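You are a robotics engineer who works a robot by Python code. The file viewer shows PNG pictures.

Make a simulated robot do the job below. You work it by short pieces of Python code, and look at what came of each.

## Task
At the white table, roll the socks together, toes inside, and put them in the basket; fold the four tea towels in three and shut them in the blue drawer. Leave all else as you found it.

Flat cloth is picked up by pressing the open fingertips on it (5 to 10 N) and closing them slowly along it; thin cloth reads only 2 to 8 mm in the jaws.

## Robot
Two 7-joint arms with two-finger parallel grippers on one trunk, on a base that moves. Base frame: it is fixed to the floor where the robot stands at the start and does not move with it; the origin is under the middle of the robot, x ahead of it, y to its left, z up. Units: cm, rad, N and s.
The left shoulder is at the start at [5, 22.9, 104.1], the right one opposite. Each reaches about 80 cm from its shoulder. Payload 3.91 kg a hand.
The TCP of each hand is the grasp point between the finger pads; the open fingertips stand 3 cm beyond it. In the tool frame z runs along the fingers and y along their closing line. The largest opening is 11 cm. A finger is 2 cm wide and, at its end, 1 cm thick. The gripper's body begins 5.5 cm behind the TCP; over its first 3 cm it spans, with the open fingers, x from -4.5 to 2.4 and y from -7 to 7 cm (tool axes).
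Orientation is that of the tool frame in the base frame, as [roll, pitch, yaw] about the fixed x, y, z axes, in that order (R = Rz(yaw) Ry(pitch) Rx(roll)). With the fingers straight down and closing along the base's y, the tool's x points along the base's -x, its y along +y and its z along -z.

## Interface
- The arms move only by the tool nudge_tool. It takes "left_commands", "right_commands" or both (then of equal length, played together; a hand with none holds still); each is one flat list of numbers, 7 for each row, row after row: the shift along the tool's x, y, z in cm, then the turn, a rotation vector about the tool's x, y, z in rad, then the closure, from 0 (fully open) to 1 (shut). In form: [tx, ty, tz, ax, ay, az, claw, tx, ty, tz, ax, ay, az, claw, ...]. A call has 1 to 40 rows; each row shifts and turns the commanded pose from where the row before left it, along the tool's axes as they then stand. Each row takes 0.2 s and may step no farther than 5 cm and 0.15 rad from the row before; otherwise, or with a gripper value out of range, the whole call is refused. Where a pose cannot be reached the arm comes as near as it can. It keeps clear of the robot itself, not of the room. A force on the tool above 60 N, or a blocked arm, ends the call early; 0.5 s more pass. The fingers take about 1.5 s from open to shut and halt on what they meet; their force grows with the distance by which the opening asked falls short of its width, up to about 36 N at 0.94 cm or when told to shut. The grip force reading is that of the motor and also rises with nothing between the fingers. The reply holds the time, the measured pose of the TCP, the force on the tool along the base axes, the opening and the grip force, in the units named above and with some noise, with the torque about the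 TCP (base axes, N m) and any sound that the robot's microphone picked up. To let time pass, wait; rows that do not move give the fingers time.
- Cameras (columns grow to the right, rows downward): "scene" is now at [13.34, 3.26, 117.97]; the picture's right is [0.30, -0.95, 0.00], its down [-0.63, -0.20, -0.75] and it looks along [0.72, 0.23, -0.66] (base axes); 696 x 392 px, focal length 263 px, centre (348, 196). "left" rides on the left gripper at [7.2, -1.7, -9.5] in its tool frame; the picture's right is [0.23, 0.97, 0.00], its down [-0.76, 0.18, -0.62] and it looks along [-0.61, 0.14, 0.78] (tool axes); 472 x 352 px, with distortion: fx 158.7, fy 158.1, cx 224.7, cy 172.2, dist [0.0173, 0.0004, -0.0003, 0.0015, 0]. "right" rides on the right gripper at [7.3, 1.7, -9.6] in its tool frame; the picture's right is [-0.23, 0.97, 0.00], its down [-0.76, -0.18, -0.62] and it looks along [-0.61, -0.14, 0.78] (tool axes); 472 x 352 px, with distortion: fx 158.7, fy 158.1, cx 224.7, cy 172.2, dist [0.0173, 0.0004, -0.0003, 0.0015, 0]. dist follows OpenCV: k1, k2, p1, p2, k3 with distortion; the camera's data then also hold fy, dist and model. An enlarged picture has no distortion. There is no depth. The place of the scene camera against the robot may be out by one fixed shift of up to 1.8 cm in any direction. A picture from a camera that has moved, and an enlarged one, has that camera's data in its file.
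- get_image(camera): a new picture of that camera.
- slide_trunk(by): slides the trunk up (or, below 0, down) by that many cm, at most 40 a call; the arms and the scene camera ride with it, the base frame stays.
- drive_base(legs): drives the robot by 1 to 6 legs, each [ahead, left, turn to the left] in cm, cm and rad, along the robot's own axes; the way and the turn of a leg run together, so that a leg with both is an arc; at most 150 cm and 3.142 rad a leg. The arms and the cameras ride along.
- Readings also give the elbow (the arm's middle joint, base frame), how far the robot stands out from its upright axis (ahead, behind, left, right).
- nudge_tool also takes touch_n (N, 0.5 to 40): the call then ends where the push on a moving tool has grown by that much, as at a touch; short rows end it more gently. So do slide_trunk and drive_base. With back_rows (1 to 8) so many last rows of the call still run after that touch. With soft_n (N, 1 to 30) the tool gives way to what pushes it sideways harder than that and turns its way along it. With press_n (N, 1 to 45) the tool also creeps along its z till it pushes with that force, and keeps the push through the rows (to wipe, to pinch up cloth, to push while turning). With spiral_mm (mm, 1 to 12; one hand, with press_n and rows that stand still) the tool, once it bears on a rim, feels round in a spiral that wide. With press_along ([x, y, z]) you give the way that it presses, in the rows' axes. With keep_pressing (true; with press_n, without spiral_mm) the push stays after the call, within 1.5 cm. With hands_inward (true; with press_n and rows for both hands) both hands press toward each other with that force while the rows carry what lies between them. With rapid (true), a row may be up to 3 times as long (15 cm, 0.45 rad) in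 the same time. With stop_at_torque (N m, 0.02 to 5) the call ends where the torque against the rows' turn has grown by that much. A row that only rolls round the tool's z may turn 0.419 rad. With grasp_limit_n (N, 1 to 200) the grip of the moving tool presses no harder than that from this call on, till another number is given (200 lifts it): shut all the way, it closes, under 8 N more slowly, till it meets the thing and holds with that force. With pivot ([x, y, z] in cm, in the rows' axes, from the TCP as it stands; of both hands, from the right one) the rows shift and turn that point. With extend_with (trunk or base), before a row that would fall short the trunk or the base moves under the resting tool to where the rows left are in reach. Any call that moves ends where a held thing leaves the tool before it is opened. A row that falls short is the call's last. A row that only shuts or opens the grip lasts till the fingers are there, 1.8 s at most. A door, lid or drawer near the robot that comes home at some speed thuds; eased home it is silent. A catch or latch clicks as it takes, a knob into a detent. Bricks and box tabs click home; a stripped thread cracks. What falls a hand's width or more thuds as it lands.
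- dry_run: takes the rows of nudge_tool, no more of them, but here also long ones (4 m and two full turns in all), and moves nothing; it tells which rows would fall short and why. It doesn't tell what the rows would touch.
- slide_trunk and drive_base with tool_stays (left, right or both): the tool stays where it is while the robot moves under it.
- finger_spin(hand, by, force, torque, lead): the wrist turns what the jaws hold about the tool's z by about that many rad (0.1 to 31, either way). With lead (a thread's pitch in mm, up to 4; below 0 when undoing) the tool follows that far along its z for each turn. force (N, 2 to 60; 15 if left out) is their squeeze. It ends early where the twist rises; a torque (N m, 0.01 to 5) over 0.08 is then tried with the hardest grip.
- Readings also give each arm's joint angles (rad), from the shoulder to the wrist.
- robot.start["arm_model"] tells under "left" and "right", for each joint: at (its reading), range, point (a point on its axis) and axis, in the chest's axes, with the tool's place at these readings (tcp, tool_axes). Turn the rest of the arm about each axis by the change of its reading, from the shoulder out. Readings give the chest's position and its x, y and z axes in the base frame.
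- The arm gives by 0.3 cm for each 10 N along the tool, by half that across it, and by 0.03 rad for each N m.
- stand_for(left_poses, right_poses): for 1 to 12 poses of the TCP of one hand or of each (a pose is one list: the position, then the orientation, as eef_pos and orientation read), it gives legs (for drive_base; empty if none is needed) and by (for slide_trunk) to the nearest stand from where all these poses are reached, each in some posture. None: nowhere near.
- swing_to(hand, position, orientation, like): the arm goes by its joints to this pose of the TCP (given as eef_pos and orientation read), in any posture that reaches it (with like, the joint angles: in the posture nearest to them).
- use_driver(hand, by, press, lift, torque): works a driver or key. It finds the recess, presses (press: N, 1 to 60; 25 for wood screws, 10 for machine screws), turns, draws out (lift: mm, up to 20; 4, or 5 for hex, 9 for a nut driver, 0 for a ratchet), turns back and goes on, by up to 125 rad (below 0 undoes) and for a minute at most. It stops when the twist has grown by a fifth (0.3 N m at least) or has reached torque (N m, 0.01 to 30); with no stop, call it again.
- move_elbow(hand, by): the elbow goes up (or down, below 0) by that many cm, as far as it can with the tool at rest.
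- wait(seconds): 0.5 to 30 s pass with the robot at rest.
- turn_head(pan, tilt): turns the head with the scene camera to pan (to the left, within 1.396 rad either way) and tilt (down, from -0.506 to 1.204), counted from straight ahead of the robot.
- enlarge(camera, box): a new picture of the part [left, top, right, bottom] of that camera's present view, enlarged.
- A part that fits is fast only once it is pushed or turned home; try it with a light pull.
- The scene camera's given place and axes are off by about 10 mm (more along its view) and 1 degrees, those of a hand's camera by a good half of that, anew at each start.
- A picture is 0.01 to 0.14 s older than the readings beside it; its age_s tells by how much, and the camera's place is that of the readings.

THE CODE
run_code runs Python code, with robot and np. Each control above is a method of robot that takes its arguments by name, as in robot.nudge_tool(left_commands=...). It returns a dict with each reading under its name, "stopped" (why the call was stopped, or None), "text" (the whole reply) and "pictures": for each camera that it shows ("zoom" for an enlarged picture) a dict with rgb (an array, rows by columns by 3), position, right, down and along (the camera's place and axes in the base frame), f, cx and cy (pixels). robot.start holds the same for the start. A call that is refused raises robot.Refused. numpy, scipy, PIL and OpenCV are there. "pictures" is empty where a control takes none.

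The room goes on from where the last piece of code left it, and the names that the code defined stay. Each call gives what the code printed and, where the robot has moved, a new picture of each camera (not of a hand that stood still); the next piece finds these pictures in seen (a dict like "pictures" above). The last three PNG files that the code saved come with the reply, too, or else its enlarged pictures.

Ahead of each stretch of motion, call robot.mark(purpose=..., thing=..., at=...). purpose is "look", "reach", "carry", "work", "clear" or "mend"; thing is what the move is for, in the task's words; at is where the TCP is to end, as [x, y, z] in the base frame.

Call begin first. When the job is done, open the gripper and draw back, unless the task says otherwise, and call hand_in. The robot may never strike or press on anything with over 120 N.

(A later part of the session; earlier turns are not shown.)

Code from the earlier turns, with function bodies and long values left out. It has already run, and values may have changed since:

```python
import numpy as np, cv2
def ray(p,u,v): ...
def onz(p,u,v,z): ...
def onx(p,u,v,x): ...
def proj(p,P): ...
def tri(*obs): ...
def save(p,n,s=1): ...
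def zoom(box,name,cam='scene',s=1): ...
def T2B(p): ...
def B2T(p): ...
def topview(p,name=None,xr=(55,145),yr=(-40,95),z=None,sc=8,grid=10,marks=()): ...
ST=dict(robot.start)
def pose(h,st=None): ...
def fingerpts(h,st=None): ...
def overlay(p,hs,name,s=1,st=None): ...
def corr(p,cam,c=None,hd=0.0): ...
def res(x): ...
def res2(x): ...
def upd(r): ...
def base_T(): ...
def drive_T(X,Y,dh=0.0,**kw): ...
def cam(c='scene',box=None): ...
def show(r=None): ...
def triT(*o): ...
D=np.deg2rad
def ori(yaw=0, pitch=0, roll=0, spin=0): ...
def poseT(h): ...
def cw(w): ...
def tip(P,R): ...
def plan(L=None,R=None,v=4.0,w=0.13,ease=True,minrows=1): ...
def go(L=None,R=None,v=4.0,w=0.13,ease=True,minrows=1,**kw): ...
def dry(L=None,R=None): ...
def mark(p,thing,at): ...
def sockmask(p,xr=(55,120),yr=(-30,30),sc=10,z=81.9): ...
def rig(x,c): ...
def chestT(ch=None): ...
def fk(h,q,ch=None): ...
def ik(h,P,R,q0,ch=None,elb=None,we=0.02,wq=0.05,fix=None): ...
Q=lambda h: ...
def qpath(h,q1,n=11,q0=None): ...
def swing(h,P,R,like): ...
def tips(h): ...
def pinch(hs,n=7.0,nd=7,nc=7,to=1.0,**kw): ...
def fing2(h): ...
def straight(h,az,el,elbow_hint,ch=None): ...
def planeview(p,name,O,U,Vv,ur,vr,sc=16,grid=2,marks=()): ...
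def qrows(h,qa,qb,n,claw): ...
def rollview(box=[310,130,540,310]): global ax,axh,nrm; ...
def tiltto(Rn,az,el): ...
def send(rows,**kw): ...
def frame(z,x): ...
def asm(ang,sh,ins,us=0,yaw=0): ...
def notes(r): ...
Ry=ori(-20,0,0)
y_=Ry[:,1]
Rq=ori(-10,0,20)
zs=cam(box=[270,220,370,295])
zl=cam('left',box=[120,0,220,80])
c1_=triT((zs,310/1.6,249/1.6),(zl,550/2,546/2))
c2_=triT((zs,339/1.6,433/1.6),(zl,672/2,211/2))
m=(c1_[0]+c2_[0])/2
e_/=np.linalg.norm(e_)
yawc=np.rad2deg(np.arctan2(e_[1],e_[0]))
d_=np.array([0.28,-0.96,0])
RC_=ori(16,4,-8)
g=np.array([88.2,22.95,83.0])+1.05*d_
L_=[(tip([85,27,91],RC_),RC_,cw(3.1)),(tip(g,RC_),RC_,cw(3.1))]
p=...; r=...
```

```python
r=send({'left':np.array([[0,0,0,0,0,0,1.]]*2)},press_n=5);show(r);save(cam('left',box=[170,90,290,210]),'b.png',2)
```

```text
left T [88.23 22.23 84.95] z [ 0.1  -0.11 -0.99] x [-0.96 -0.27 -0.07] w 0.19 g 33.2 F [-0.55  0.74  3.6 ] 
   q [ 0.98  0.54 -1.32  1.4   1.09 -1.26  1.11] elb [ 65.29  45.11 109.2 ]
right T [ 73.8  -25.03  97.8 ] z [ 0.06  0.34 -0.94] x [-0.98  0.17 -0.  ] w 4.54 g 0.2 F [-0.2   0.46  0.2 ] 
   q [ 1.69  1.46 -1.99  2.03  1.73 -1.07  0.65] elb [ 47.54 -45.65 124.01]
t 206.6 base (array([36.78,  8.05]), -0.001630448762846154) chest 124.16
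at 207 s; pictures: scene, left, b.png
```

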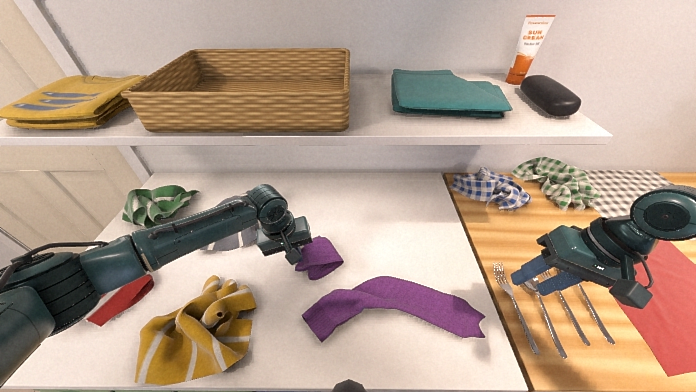

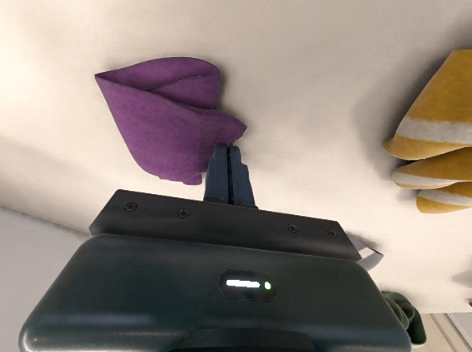

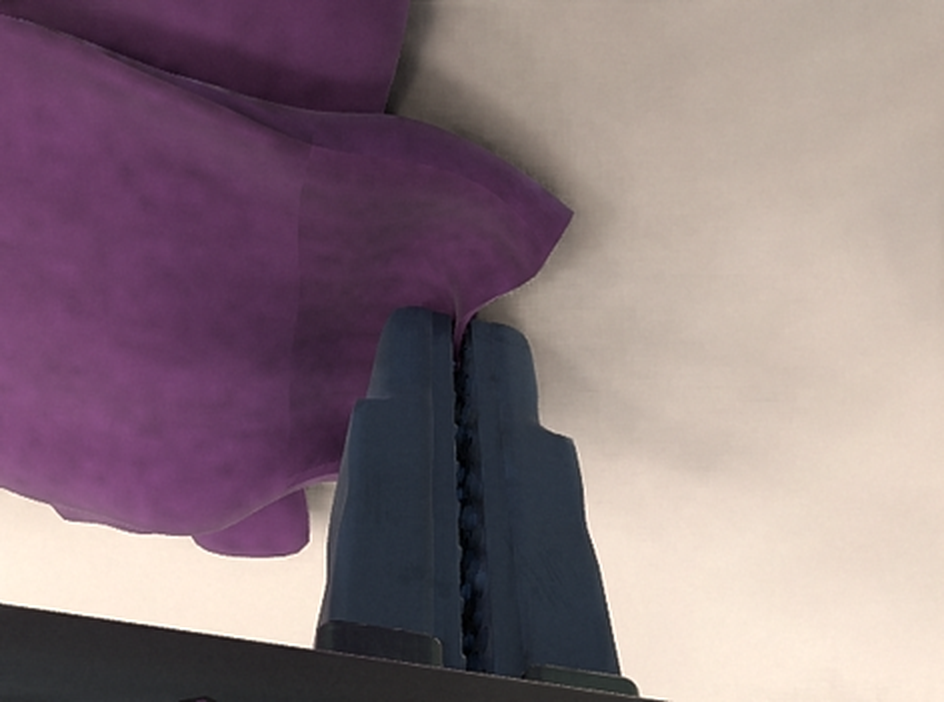

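```python
L_=[(tip([86,22.5,90],RC_),RC_),(tip([84,22,104],ori(10,0,0)),ori(10,0,0)),(tip([80,20,117],ori(-20)),ori(-20)),(tip([78,14,125],ori(-100)),ori(-100)),(tip([76,5,126],ori(-180)),ori(-180))]
if 'every row' in dry(L=L_)['text']:
    mark('mend','sock',L_[-1][0]);r=go(L=L_,v=3.5,w=0.14);show(r)
    save(cam(),'a.png',1.8);save(cam('left'),'b.png',2);save(cam('right'),'c.png',2)
```

```text
every row is in reach
left T [ 75.9    5.   128.75] z [ 0.  0. -1.] x [1. 0. 0.] w 0.19 g 33.4 F [-0.02 -0.1  -0.2 ] 
   q [ 2.12  0.14 -1.48  1.43  2.09 -1.79 -1.77] elb [ 68.56  33.08 140.33]
right T [ 73.84 -25.01  97.78] z [ 0.06  0.33 -0.94] x [-0.98  0.17 -0.  ] w 4.54 g 0.1 F [-0.03  0.31  0.8 ] 
   q [ 1.69  1.46 -1.99  2.03  1.73 -1.07  0.65] elb [ 47.54 -45.65 124.01]
t 213.4 base (array([36.78,  8.05]), -0.001630448762846154) chest 124.14
at 214 s; pictures: scene, left, a.png, b.png, c.png
```

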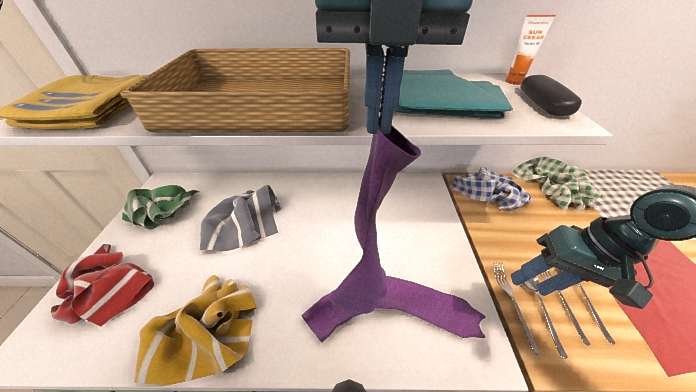

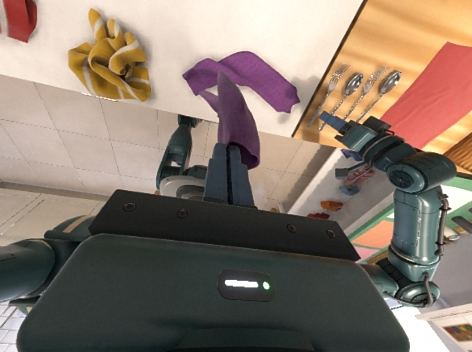

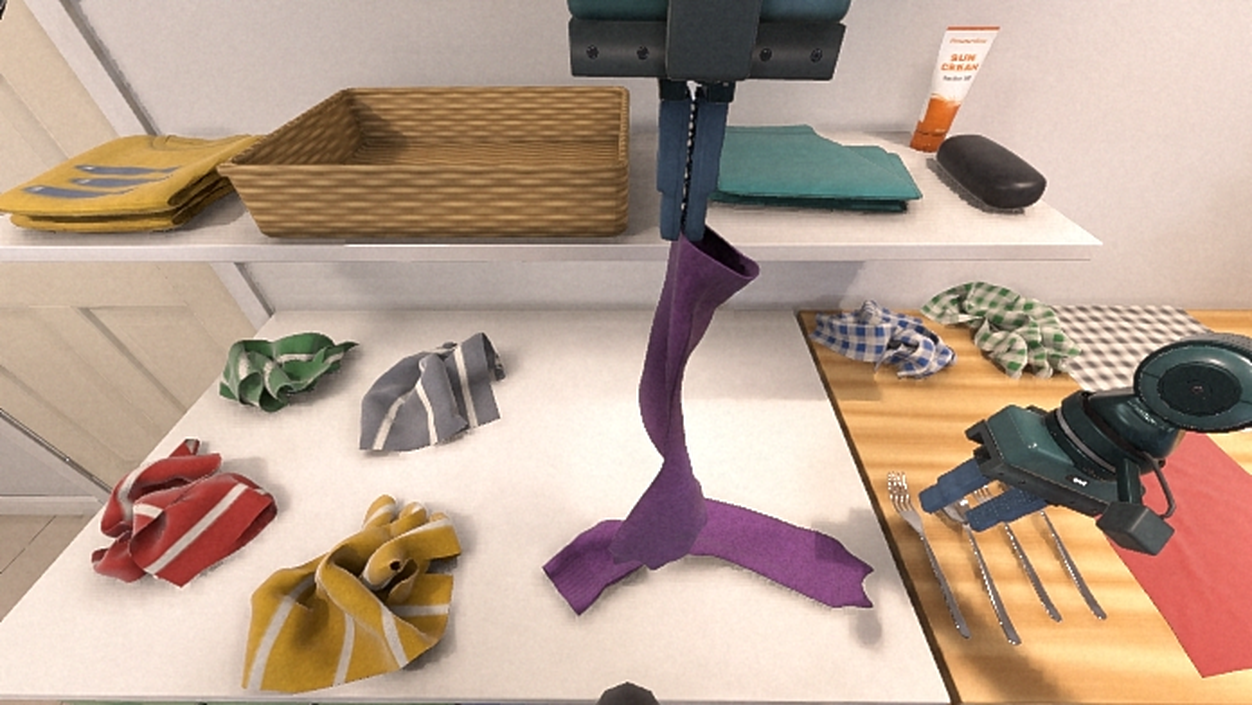

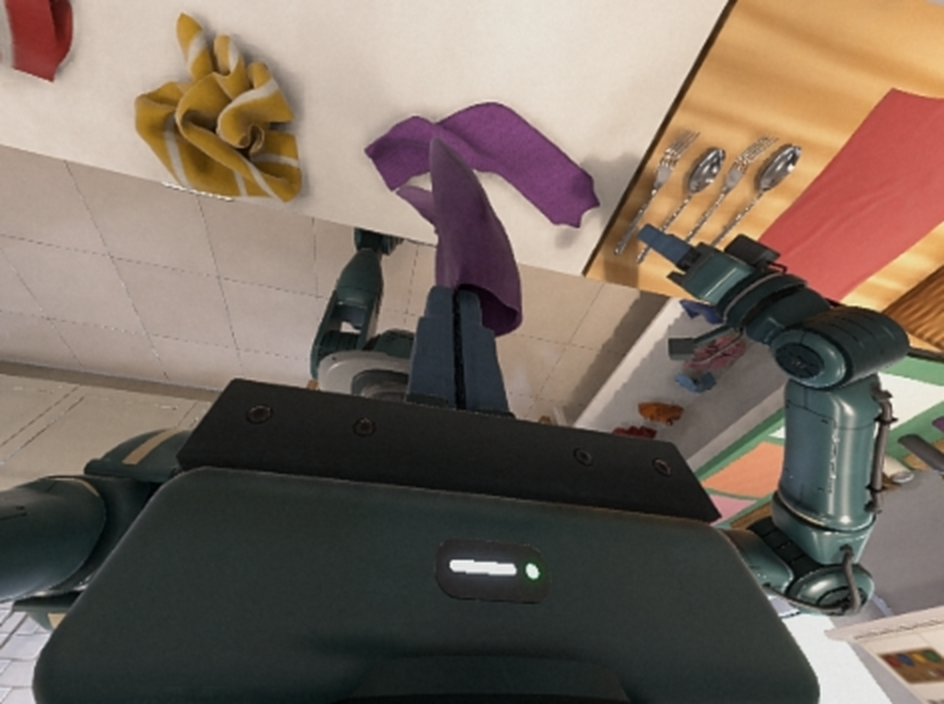

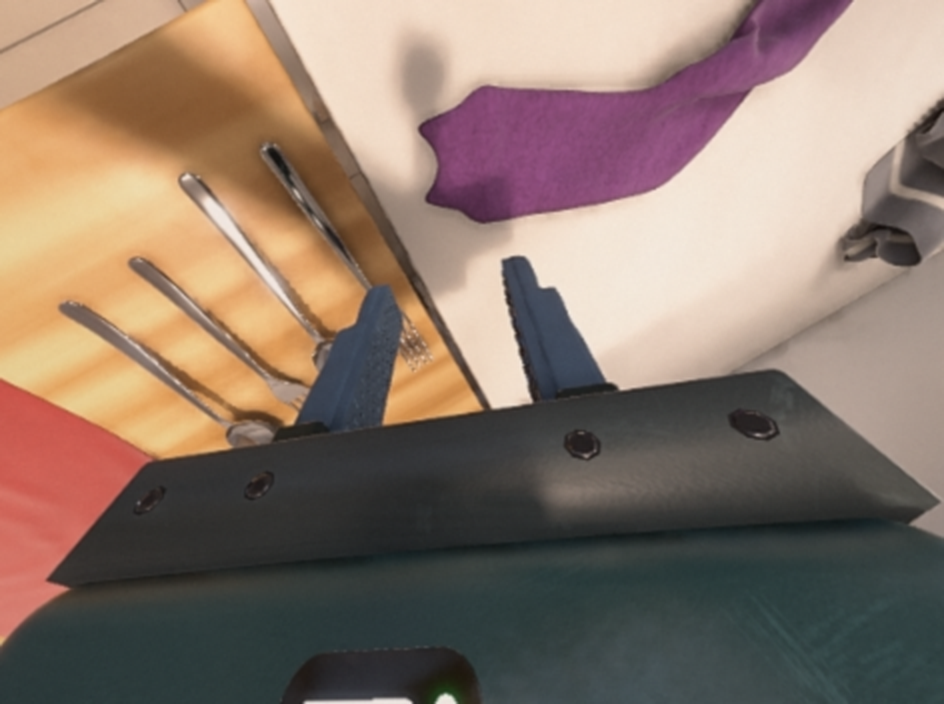

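```python
zs=cam(box=[310,220,410,330]);save(zs,'a.png',2);zl=cam('left',box=[175,55,275,145]);save(zl,'b.png',2)
```

```text
at 216 s; pictures: a.png, b.png
```

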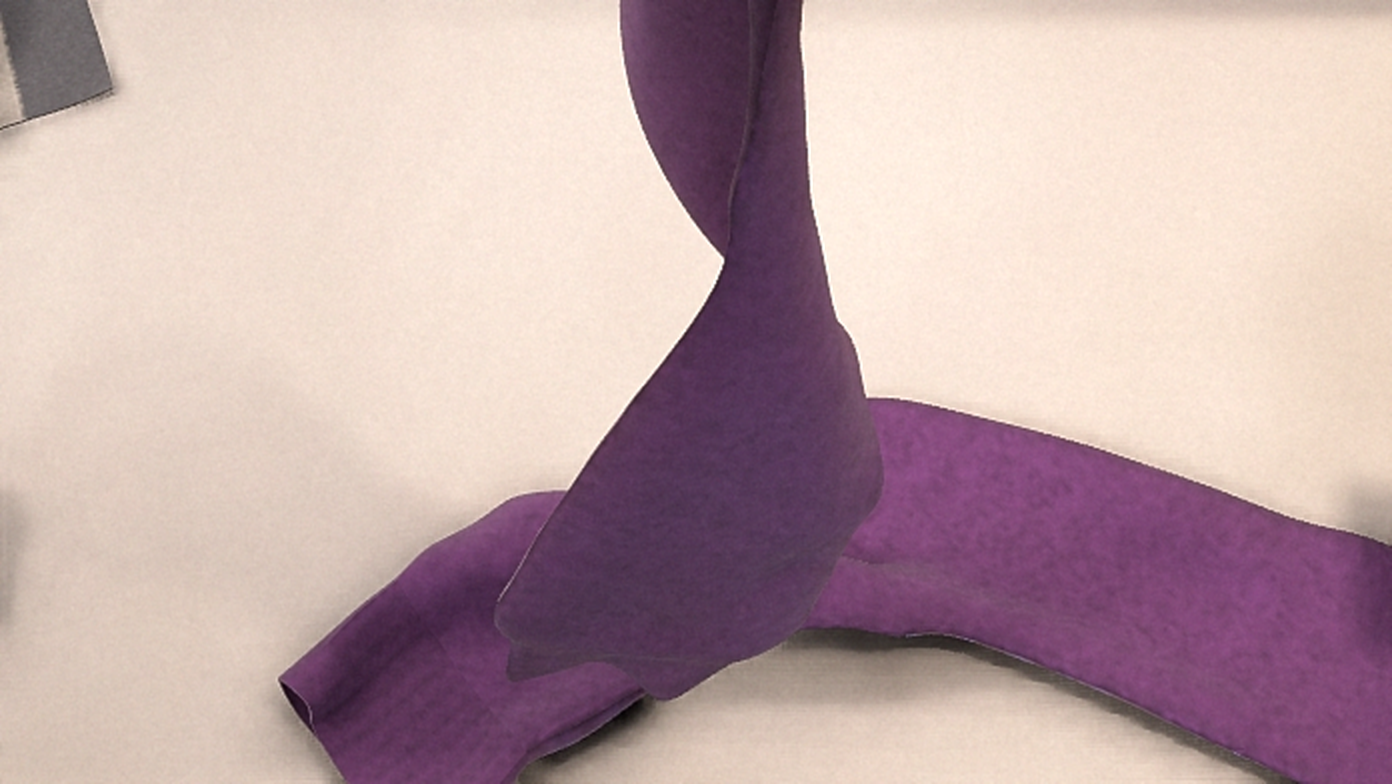

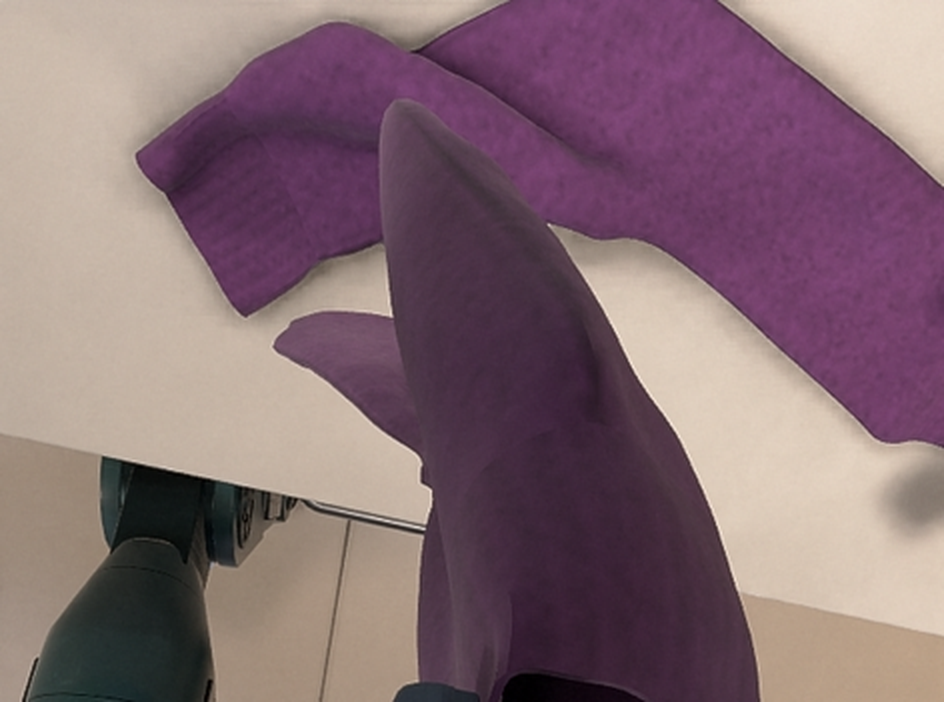

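```python
P,e=triT((zs,497/2,618/2),(zl,276/2,345/2));print(P,e,tips('left'))
for uv in [(510,680),(665,698),(880,500)]:
    print(uv,[B2T(onz(zs,uv[0]/2,uv[1]/2,z_)) for z_ in (P[2]-4,P[2]-2,P[2])])
```

```text
[71.63 10.98 93.34] [0.46 0.46] [ 75.9    5.01 125.75]
(510, 680) [array([71.82, 11.3 , 89.34]), array([70.98, 11.18, 91.34]), array([70.14, 11.05, 93.34])]
(665, 698) [array([71.37,  7.25, 89.34]), array([70.55,  7.28, 91.34]), array([69.73,  7.32, 93.34])]
(880, 500) [array([76.86,  1.13, 89.34]), array([75.82,  1.41, 91.34]), array([74.78,  1.69, 93.34])]
at 216 s; pictures: none, as the robot has not moved
```

```python
Rn_=ori(-112,22,0)
L_=[(tip([76.3,-16.5,123],Rn_),Rn_)];R_=[(tip([68,-36,97],Rq),Rq)]
if 'every row' in dry(L=L_,R=R_)['text']:
    mark('mend','sock',L_[-1][0]);r=go(L=L_,R=R_,v=2.5,w=0.12);show(r)
    save(cam(),'a.png',1.8);zs=cam(box=[420,240,560,360]);save(zs,'b.png',2);zl=cam('left');save(zl,'c.png',2)
```

```text
every row is in reach
left T [ 76.73 -15.44 125.84] z [-0.14 -0.35 -0.93] x [ 0.35  0.86 -0.38] w 0.19 g 34.0 F [-0.26 -0.25 -0.5 ] 
   q [ 2.05 -0.36 -1.57  0.8   2.28 -1.46 -0.74] elb [ 67.24  17.97 137.2 ]
right T [ 67.82 -37.08  99.78] z [ 0.06  0.34 -0.94] x [-0.98  0.17 -0.  ] w 4.54 g 0.1 F [-0.32  0.38  0.3 ] 
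   q [ 1.7   1.8  -1.89  1.93  1.82 -1.3   0.24] elb [ 37.18 -45.65 123.01]
t 218.5 base (array([36.78,  8.05]), -0.001630448762846154) chest 124.22
at 220 s; pictures: scene, right, left, a.png, b.png, c.png
```

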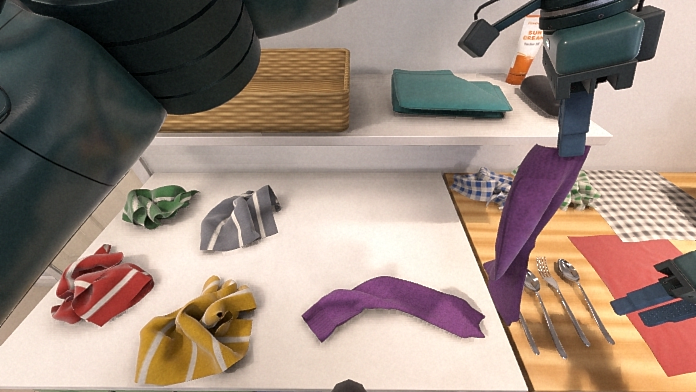

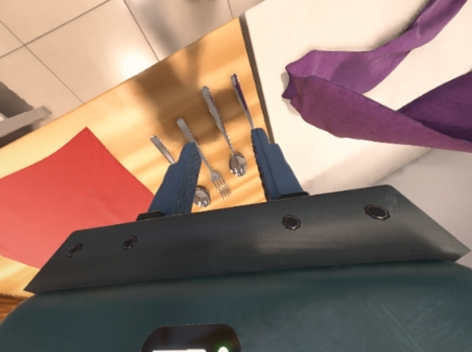

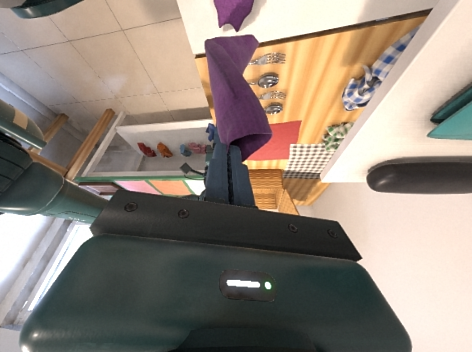

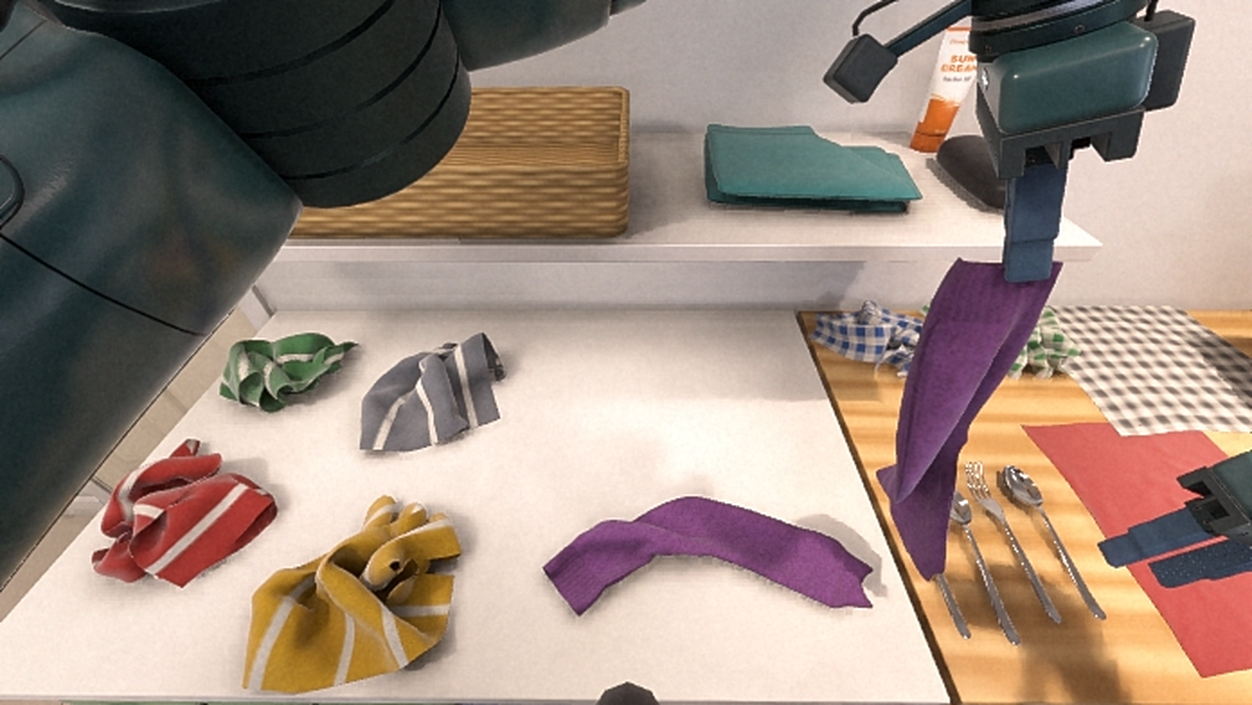

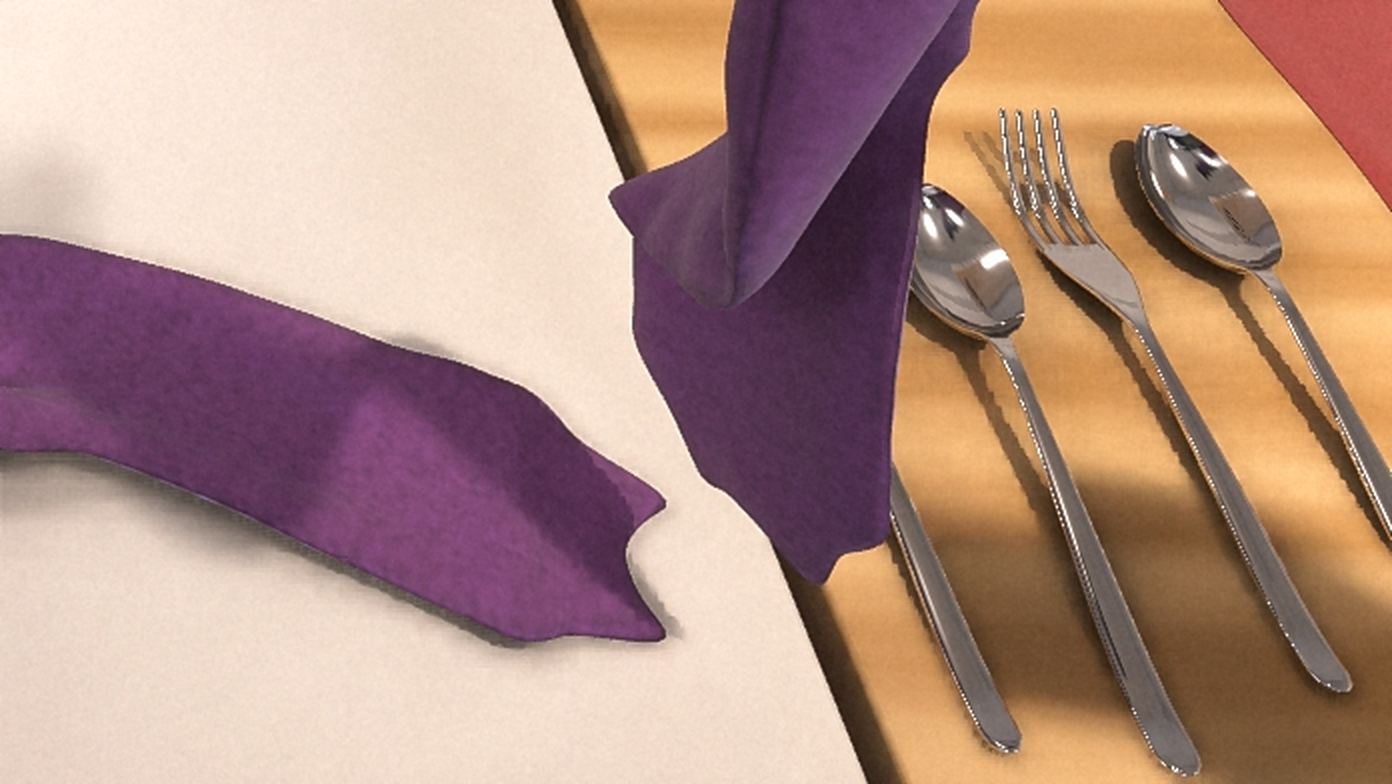

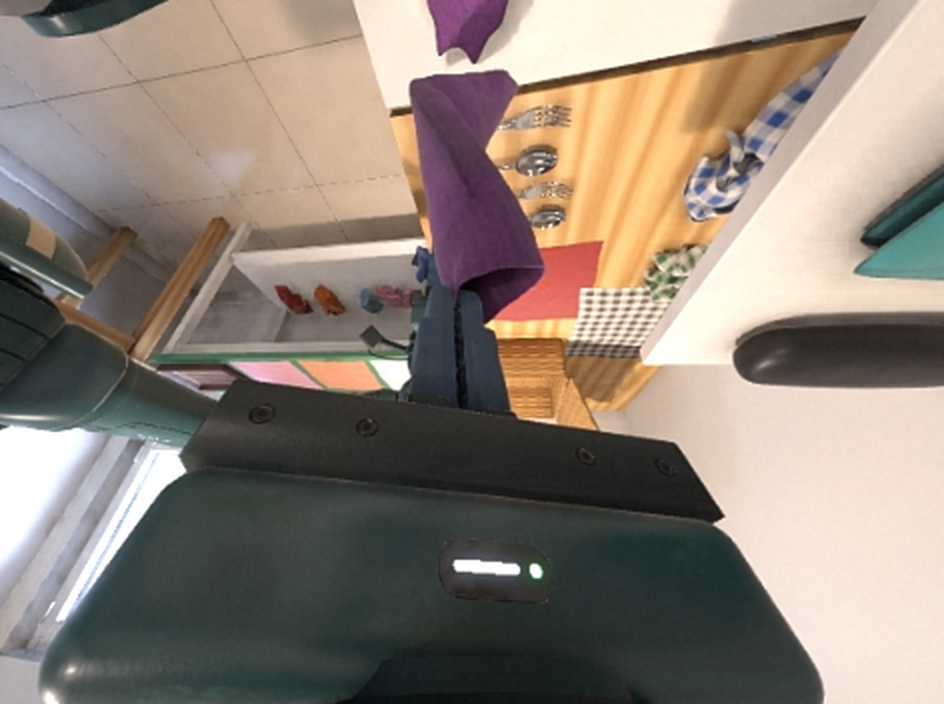

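```python
W=[([77,-14,119.5],ori(-113,20)),([78.2,-10.5,117.5],ori(-117,17)),([81.3,2,104],ori(-140,5)),([77,10.5,93],ori(-150,0)),([71.3,18,83.2],ori(-150,0))]
L_=[(tip(p,R),R) for p,R in W]
if 'every row' in dry(L=L_)['text']:
    mark('mend','sock',L_[-1][0]);r=go(L=L_,v=2.2,w=0.1);show(r)
    save(cam(),'a.png',1.8);topview(cam(box=[230,220,520,392]),'b.png',xr=(60,100),yr=(-24,32),sc=16,z=82.3,grid=2);save(cam('left'),'c.png',2)
```

```text
every row is in reach
left T [71.32 18.07 86.24] z [-0.    0.01 -1.  ] x [0.86 0.51 0.  ] w 0.19 g 33.4 F [-0.1   0.02 -0.2 ] 
   q [ 1.55  0.44 -2.22  1.97  1.26 -0.99 -0.99] elb [ 70.75  42.62 122.41]
right T [ 67.85 -37.06  99.76] z [ 0.06  0.34 -0.94] x [-0.98  0.17 -0.  ] w 4.54 g 0.1 F [0.11 0.49 0.5 ] 
   q [ 1.73  1.8  -1.91  1.93  1.81 -1.31  0.24] elb [ 37.09 -45.64 122.58]
t 227.8 base (array([36.78,  8.05]), -0.001630448762846154) chest 124.1
at 228 s; pictures: scene, left, a.png, b.png, c.png
```

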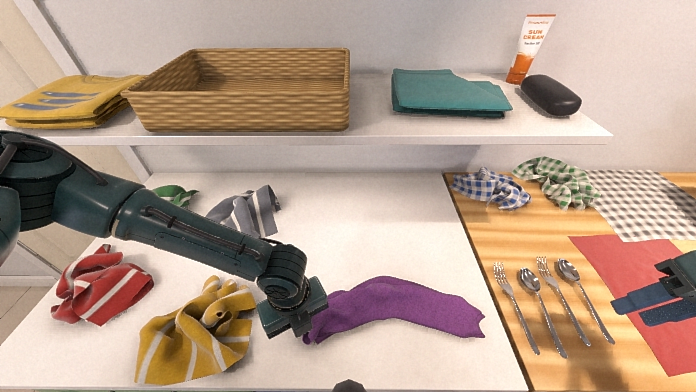

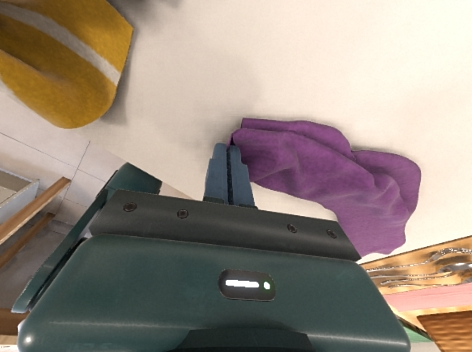

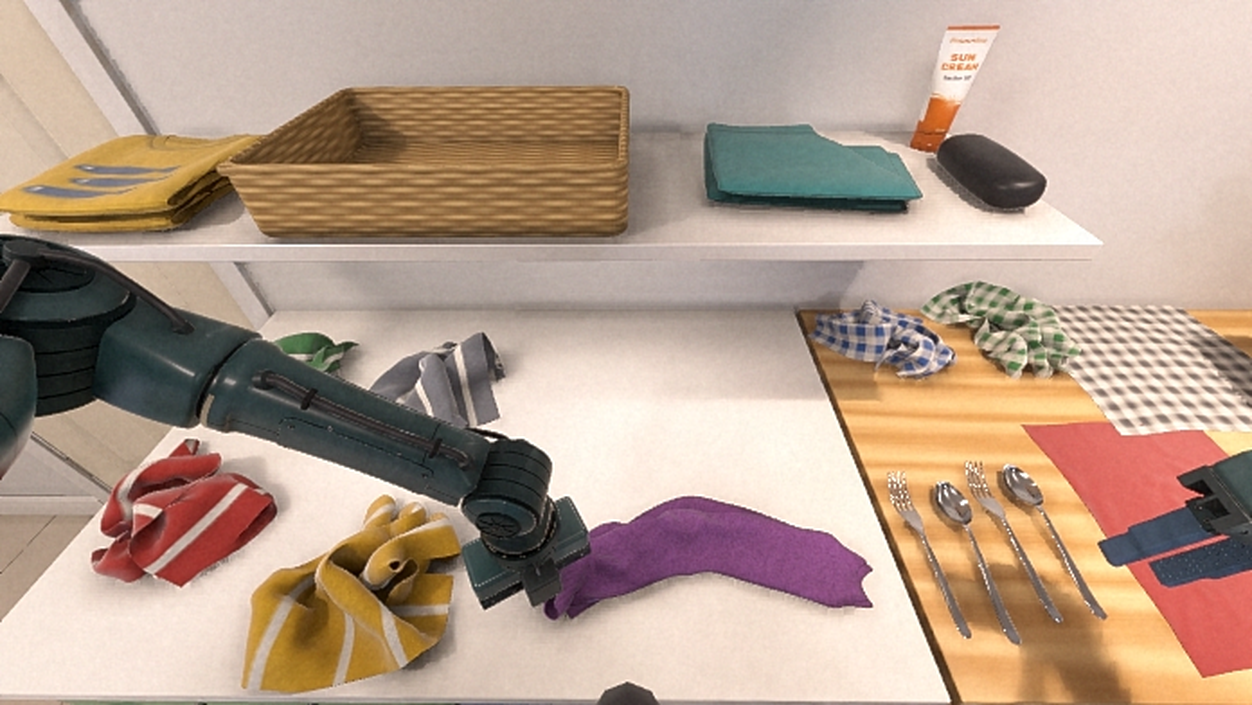

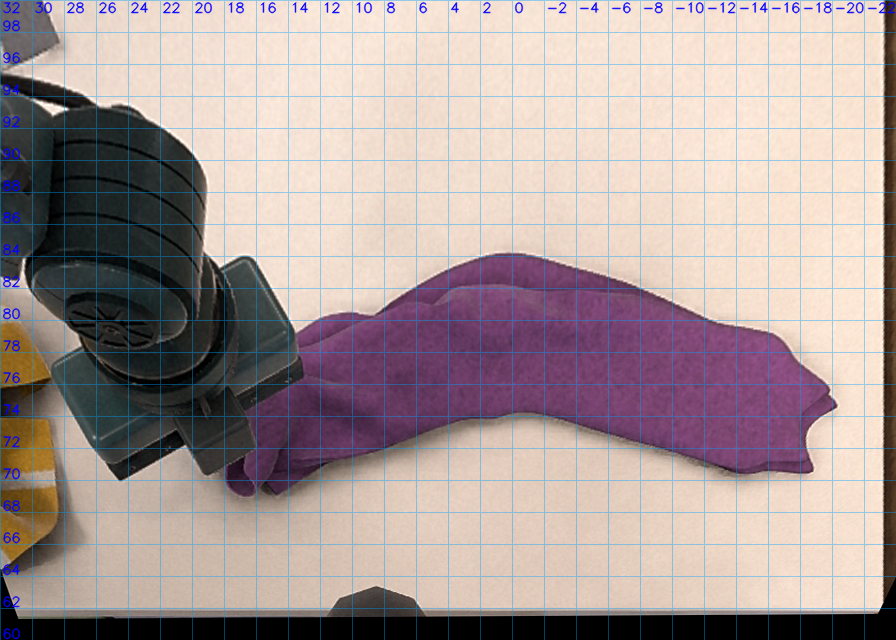

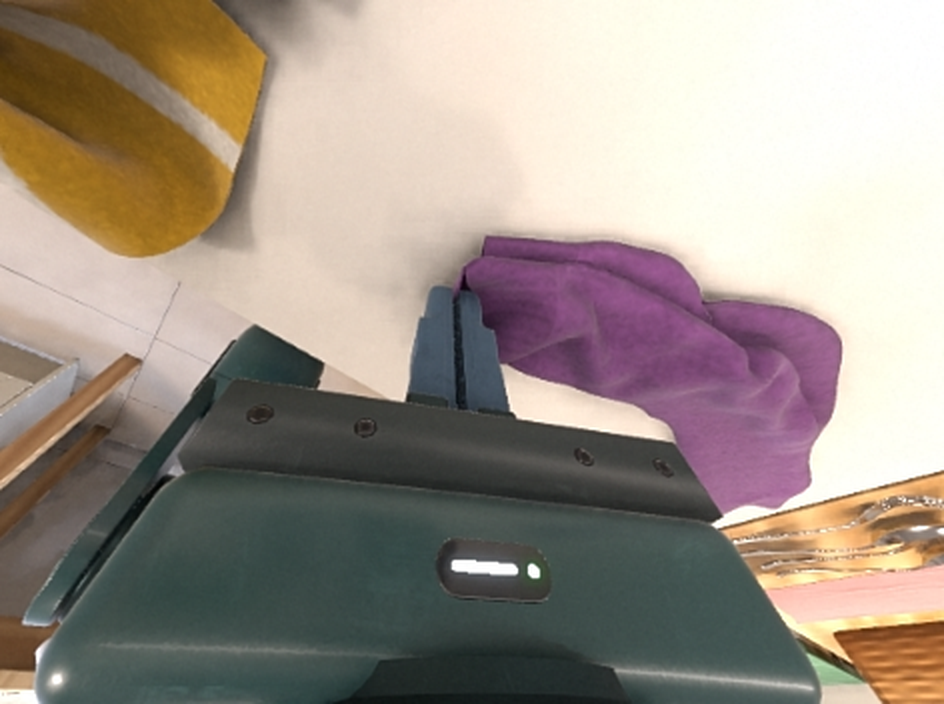

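```python
p=tips('left');Rl=poseT('left')[1];Rw=ori(-130,25,0)
mark('clear','sock',tip([76,36,100],Rw))
r=go(L=[(tip(p+[-0.3,0.5,-0.2],Rl),Rl,cw(2.5)),(tip(p+[0,2,6],Rl),Rl,cw(4)),(tip([76,36,100],Rw),Rw,cw(5))]);show(r)
def rv(name='a.png',box=[290,240,510,364],z=82.4,marks=(),xr=(64,90),yr=(-22,22)):
    global ZS
    ZS=cam(box=box);topview(ZS,name,xr=xr,yr=yr,sc=24,z=z,grid=2,marks=marks)
rv();save(ZS,'b.png',1.6)
for Y in (-14,-4,6):
    Ra=ori(-15,5,35);Rb=ori(-15,5,-50)
    dry(R=[(tip([75,Y-3,83],Ra),Ra),(tip([76,Y,86],ori(-15,5,0)),ori(-15,5,0)),(tip([77,Y+2,84],Rb),Rb)])
```

```text
left T [ 76.73  37.04 102.65] z [-0.27 -0.33 -0.9 ] x [ 0.59  0.69 -0.43] w 5.04 g 0.1 F [-0.38 -0.32 -0.4 ] 
   q [ 1.85  1.12 -2.07  1.76  2.09 -1.37 -1.78] elb [ 56.69  58.01 127.39]
right T [ 67.82 -37.05  99.77] z [ 0.06  0.34 -0.94] x [-0.98  0.17 -0.  ] w 4.54 g 0.0 F [-0.07  0.12  0.3 ] 
   q [ 1.73  1.8  -1.91  1.93  1.81 -1.31  0.24] elb [ 37.09 -45.63 122.7 ]
t 230.5 base (array([36.78,  8.05]), -0.001630448762846154) chest 124.2
every row is in reach
every row is in reach
right hand would fall short: row 28 (row 28: joint 2 at its end (1 is at the shoulder); short by 0.8 cm and 0.087 rad; the last pose is in reach with the trunk moved by -15.0 cm; with extend_with the robot looks for a place from which the rows are in reach)
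at 231 s; pictures: scene, left, a.png, b.png
```

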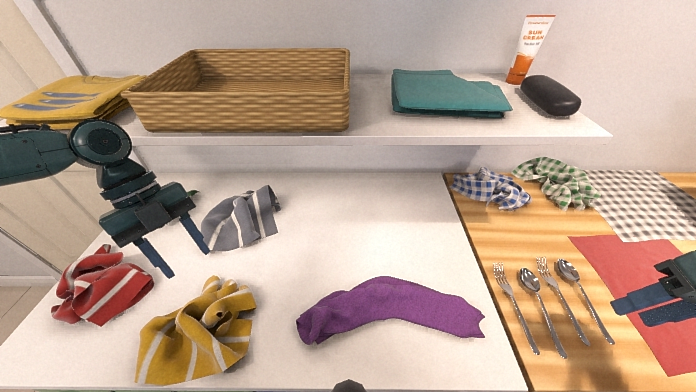

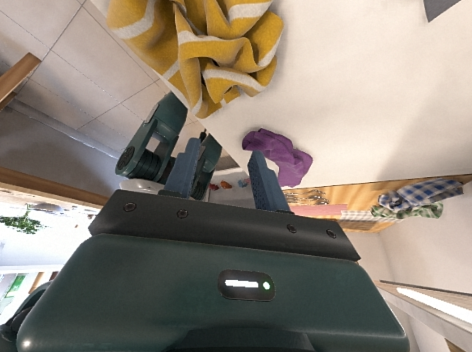

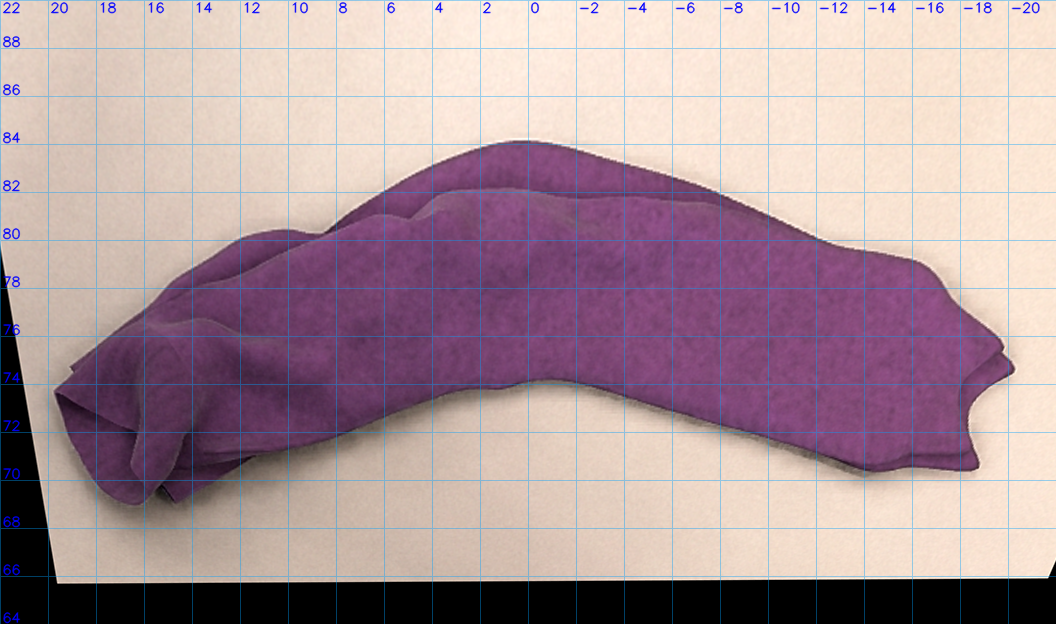

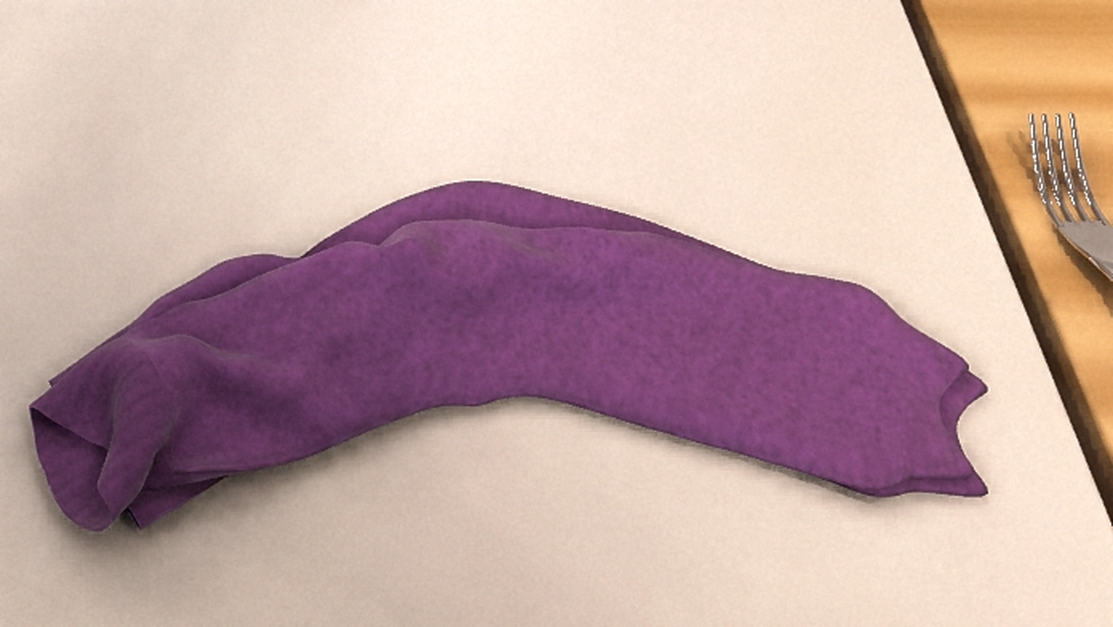

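```python
sv=lambda yaw:np.array([-np.sin(D(yaw)),np.cos(D(yaw)),0])
YA=-16;Ra=ori(YA,0,7);g=np.array([72.5,-18.8,83.0])+1.3*sv(YA)
mark('reach','both toes',tip(g,Ra))
r=go(R=[(tip([72,-20,89],Ra),Ra,cw(3.5)),(tip(g,Ra),Ra,cw(3.5))]);show(r)
def hv(h,name,z,half=9,sc=40):
    t=tips(h);topview(cam(h),name,xr=(t[0]-half-3,t[0]+half-3),yr=(t[1]-half,t[1]+half),sc=sc,z=z,grid=1,marks=fing2(h))
hv('right','a.png',82.2);save(cam('right'),'b.png',2)
```

```text
left T [ 76.75  37.   102.66] z [-0.27 -0.33 -0.91] x [ 0.59  0.69 -0.42] w 5.04 g 0.0 F [-0.48 -0.3  -0.4 ] 
   q [ 1.85  1.12 -2.07  1.76  2.09 -1.37 -1.78] elb [ 56.69  58.01 127.39]
right T [ 72.68 -17.88  85.89] z [ 0.03  0.12 -0.99] x [-0.96  0.27  0.  ] w 3.55 g 0.0 F [-0.15  0.24  0.7 ] 
   q [ 1.43  1.07 -2.09  2.01  1.23 -0.92  1.32] elb [ 58.22 -41.35 120.81]
t 232.5 base (array([36.78,  8.05]), -0.001630448762846154) chest 124.1
at 233 s; pictures: scene, right, a.png, b.png
```

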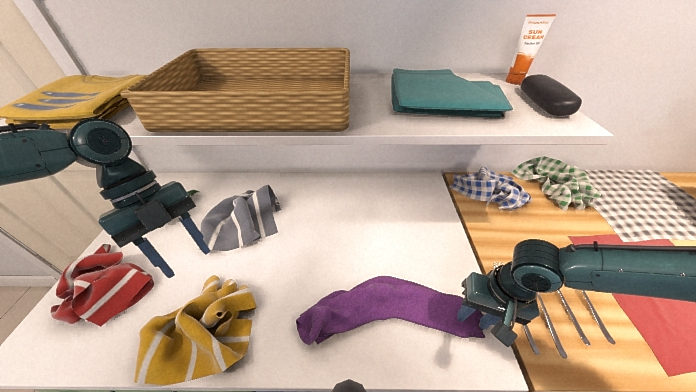

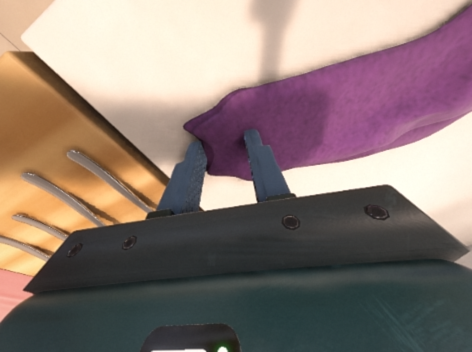

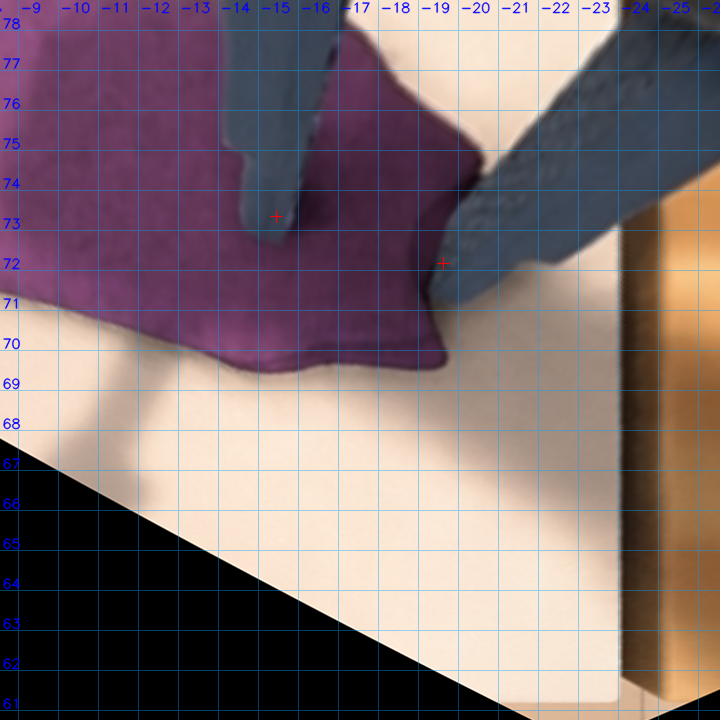

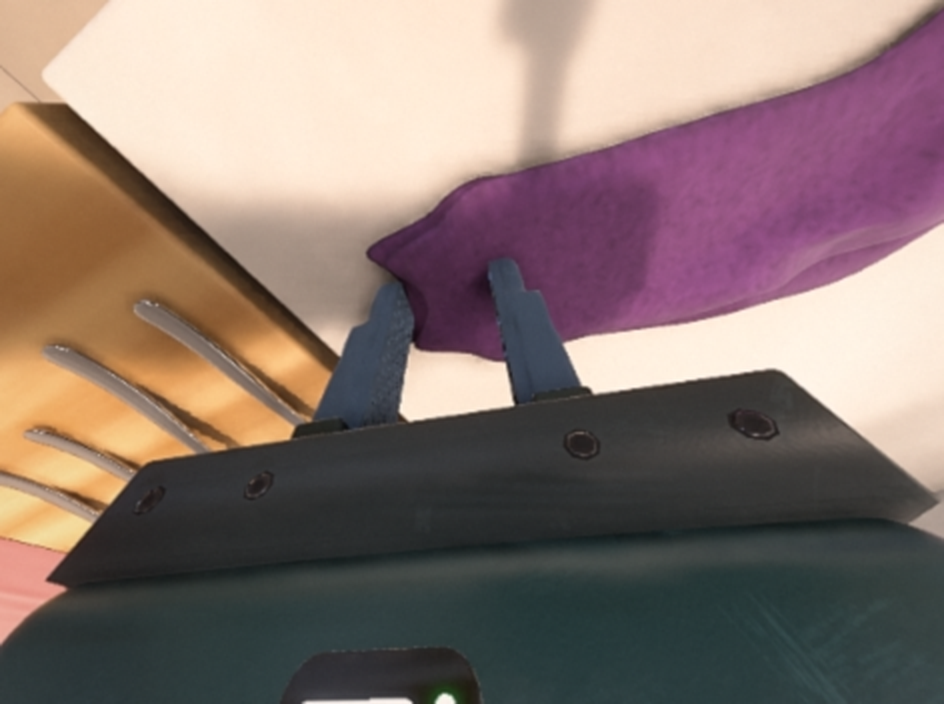

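```python
def shut(h,n=7,nc=5,**kw):
    r=pinch([h],n=n,nd=0,nc=nc,**kw)
    if r['stopped'] and 'left the tool' in r['stopped']: r=send({h:np.array([[0,0,0,0,0,0,1.]]*2)},press_n=5,press_along=[float(z) for z in poseT(h)[1].T@np.array([0,0,-1.])])
    return r
r=pinch(['right'],n=8,nd=3,nc=0);r=shut('right',8);show(r)
save(cam('right',box=[160,80,300,200]),'b.png',2);save(cam(box=[420,280,520,355]),'a.png',1.6)
```

```text
down right [ 72.79 -17.49  82.37] [-0.53 -0.08  4.6 ]
shut right [ 72.81 -17.38  82.28] [-0.01  0.41  8.4 ] 0.29 25.3
left T [ 76.71  37.04 102.64] z [-0.27 -0.33 -0.91] x [ 0.59  0.69 -0.42] w 5.04 g 0.1 F [-0.6  -0.37 -0.4 ] 
   q [ 1.85  1.12 -2.07  1.76  2.09 -1.37 -1.78] elb [ 56.69  58.01 127.39]
right T [ 72.71 -17.75  85.26] z [ 0.03  0.12 -0.99] x [-0.96  0.28  0.  ] w 0.29 g 25.3 F [-0.01  0.41  8.4 ] 
   q [ 1.41  1.06 -2.09  2.    1.22 -0.9   1.32] elb [ 58.34 -41.27 120.38]
t 235.9 base (array([36.78,  8.05]), -0.001630448762846154) chest 124.1
at 236 s; pictures: scene, right, b.png, a.png
```

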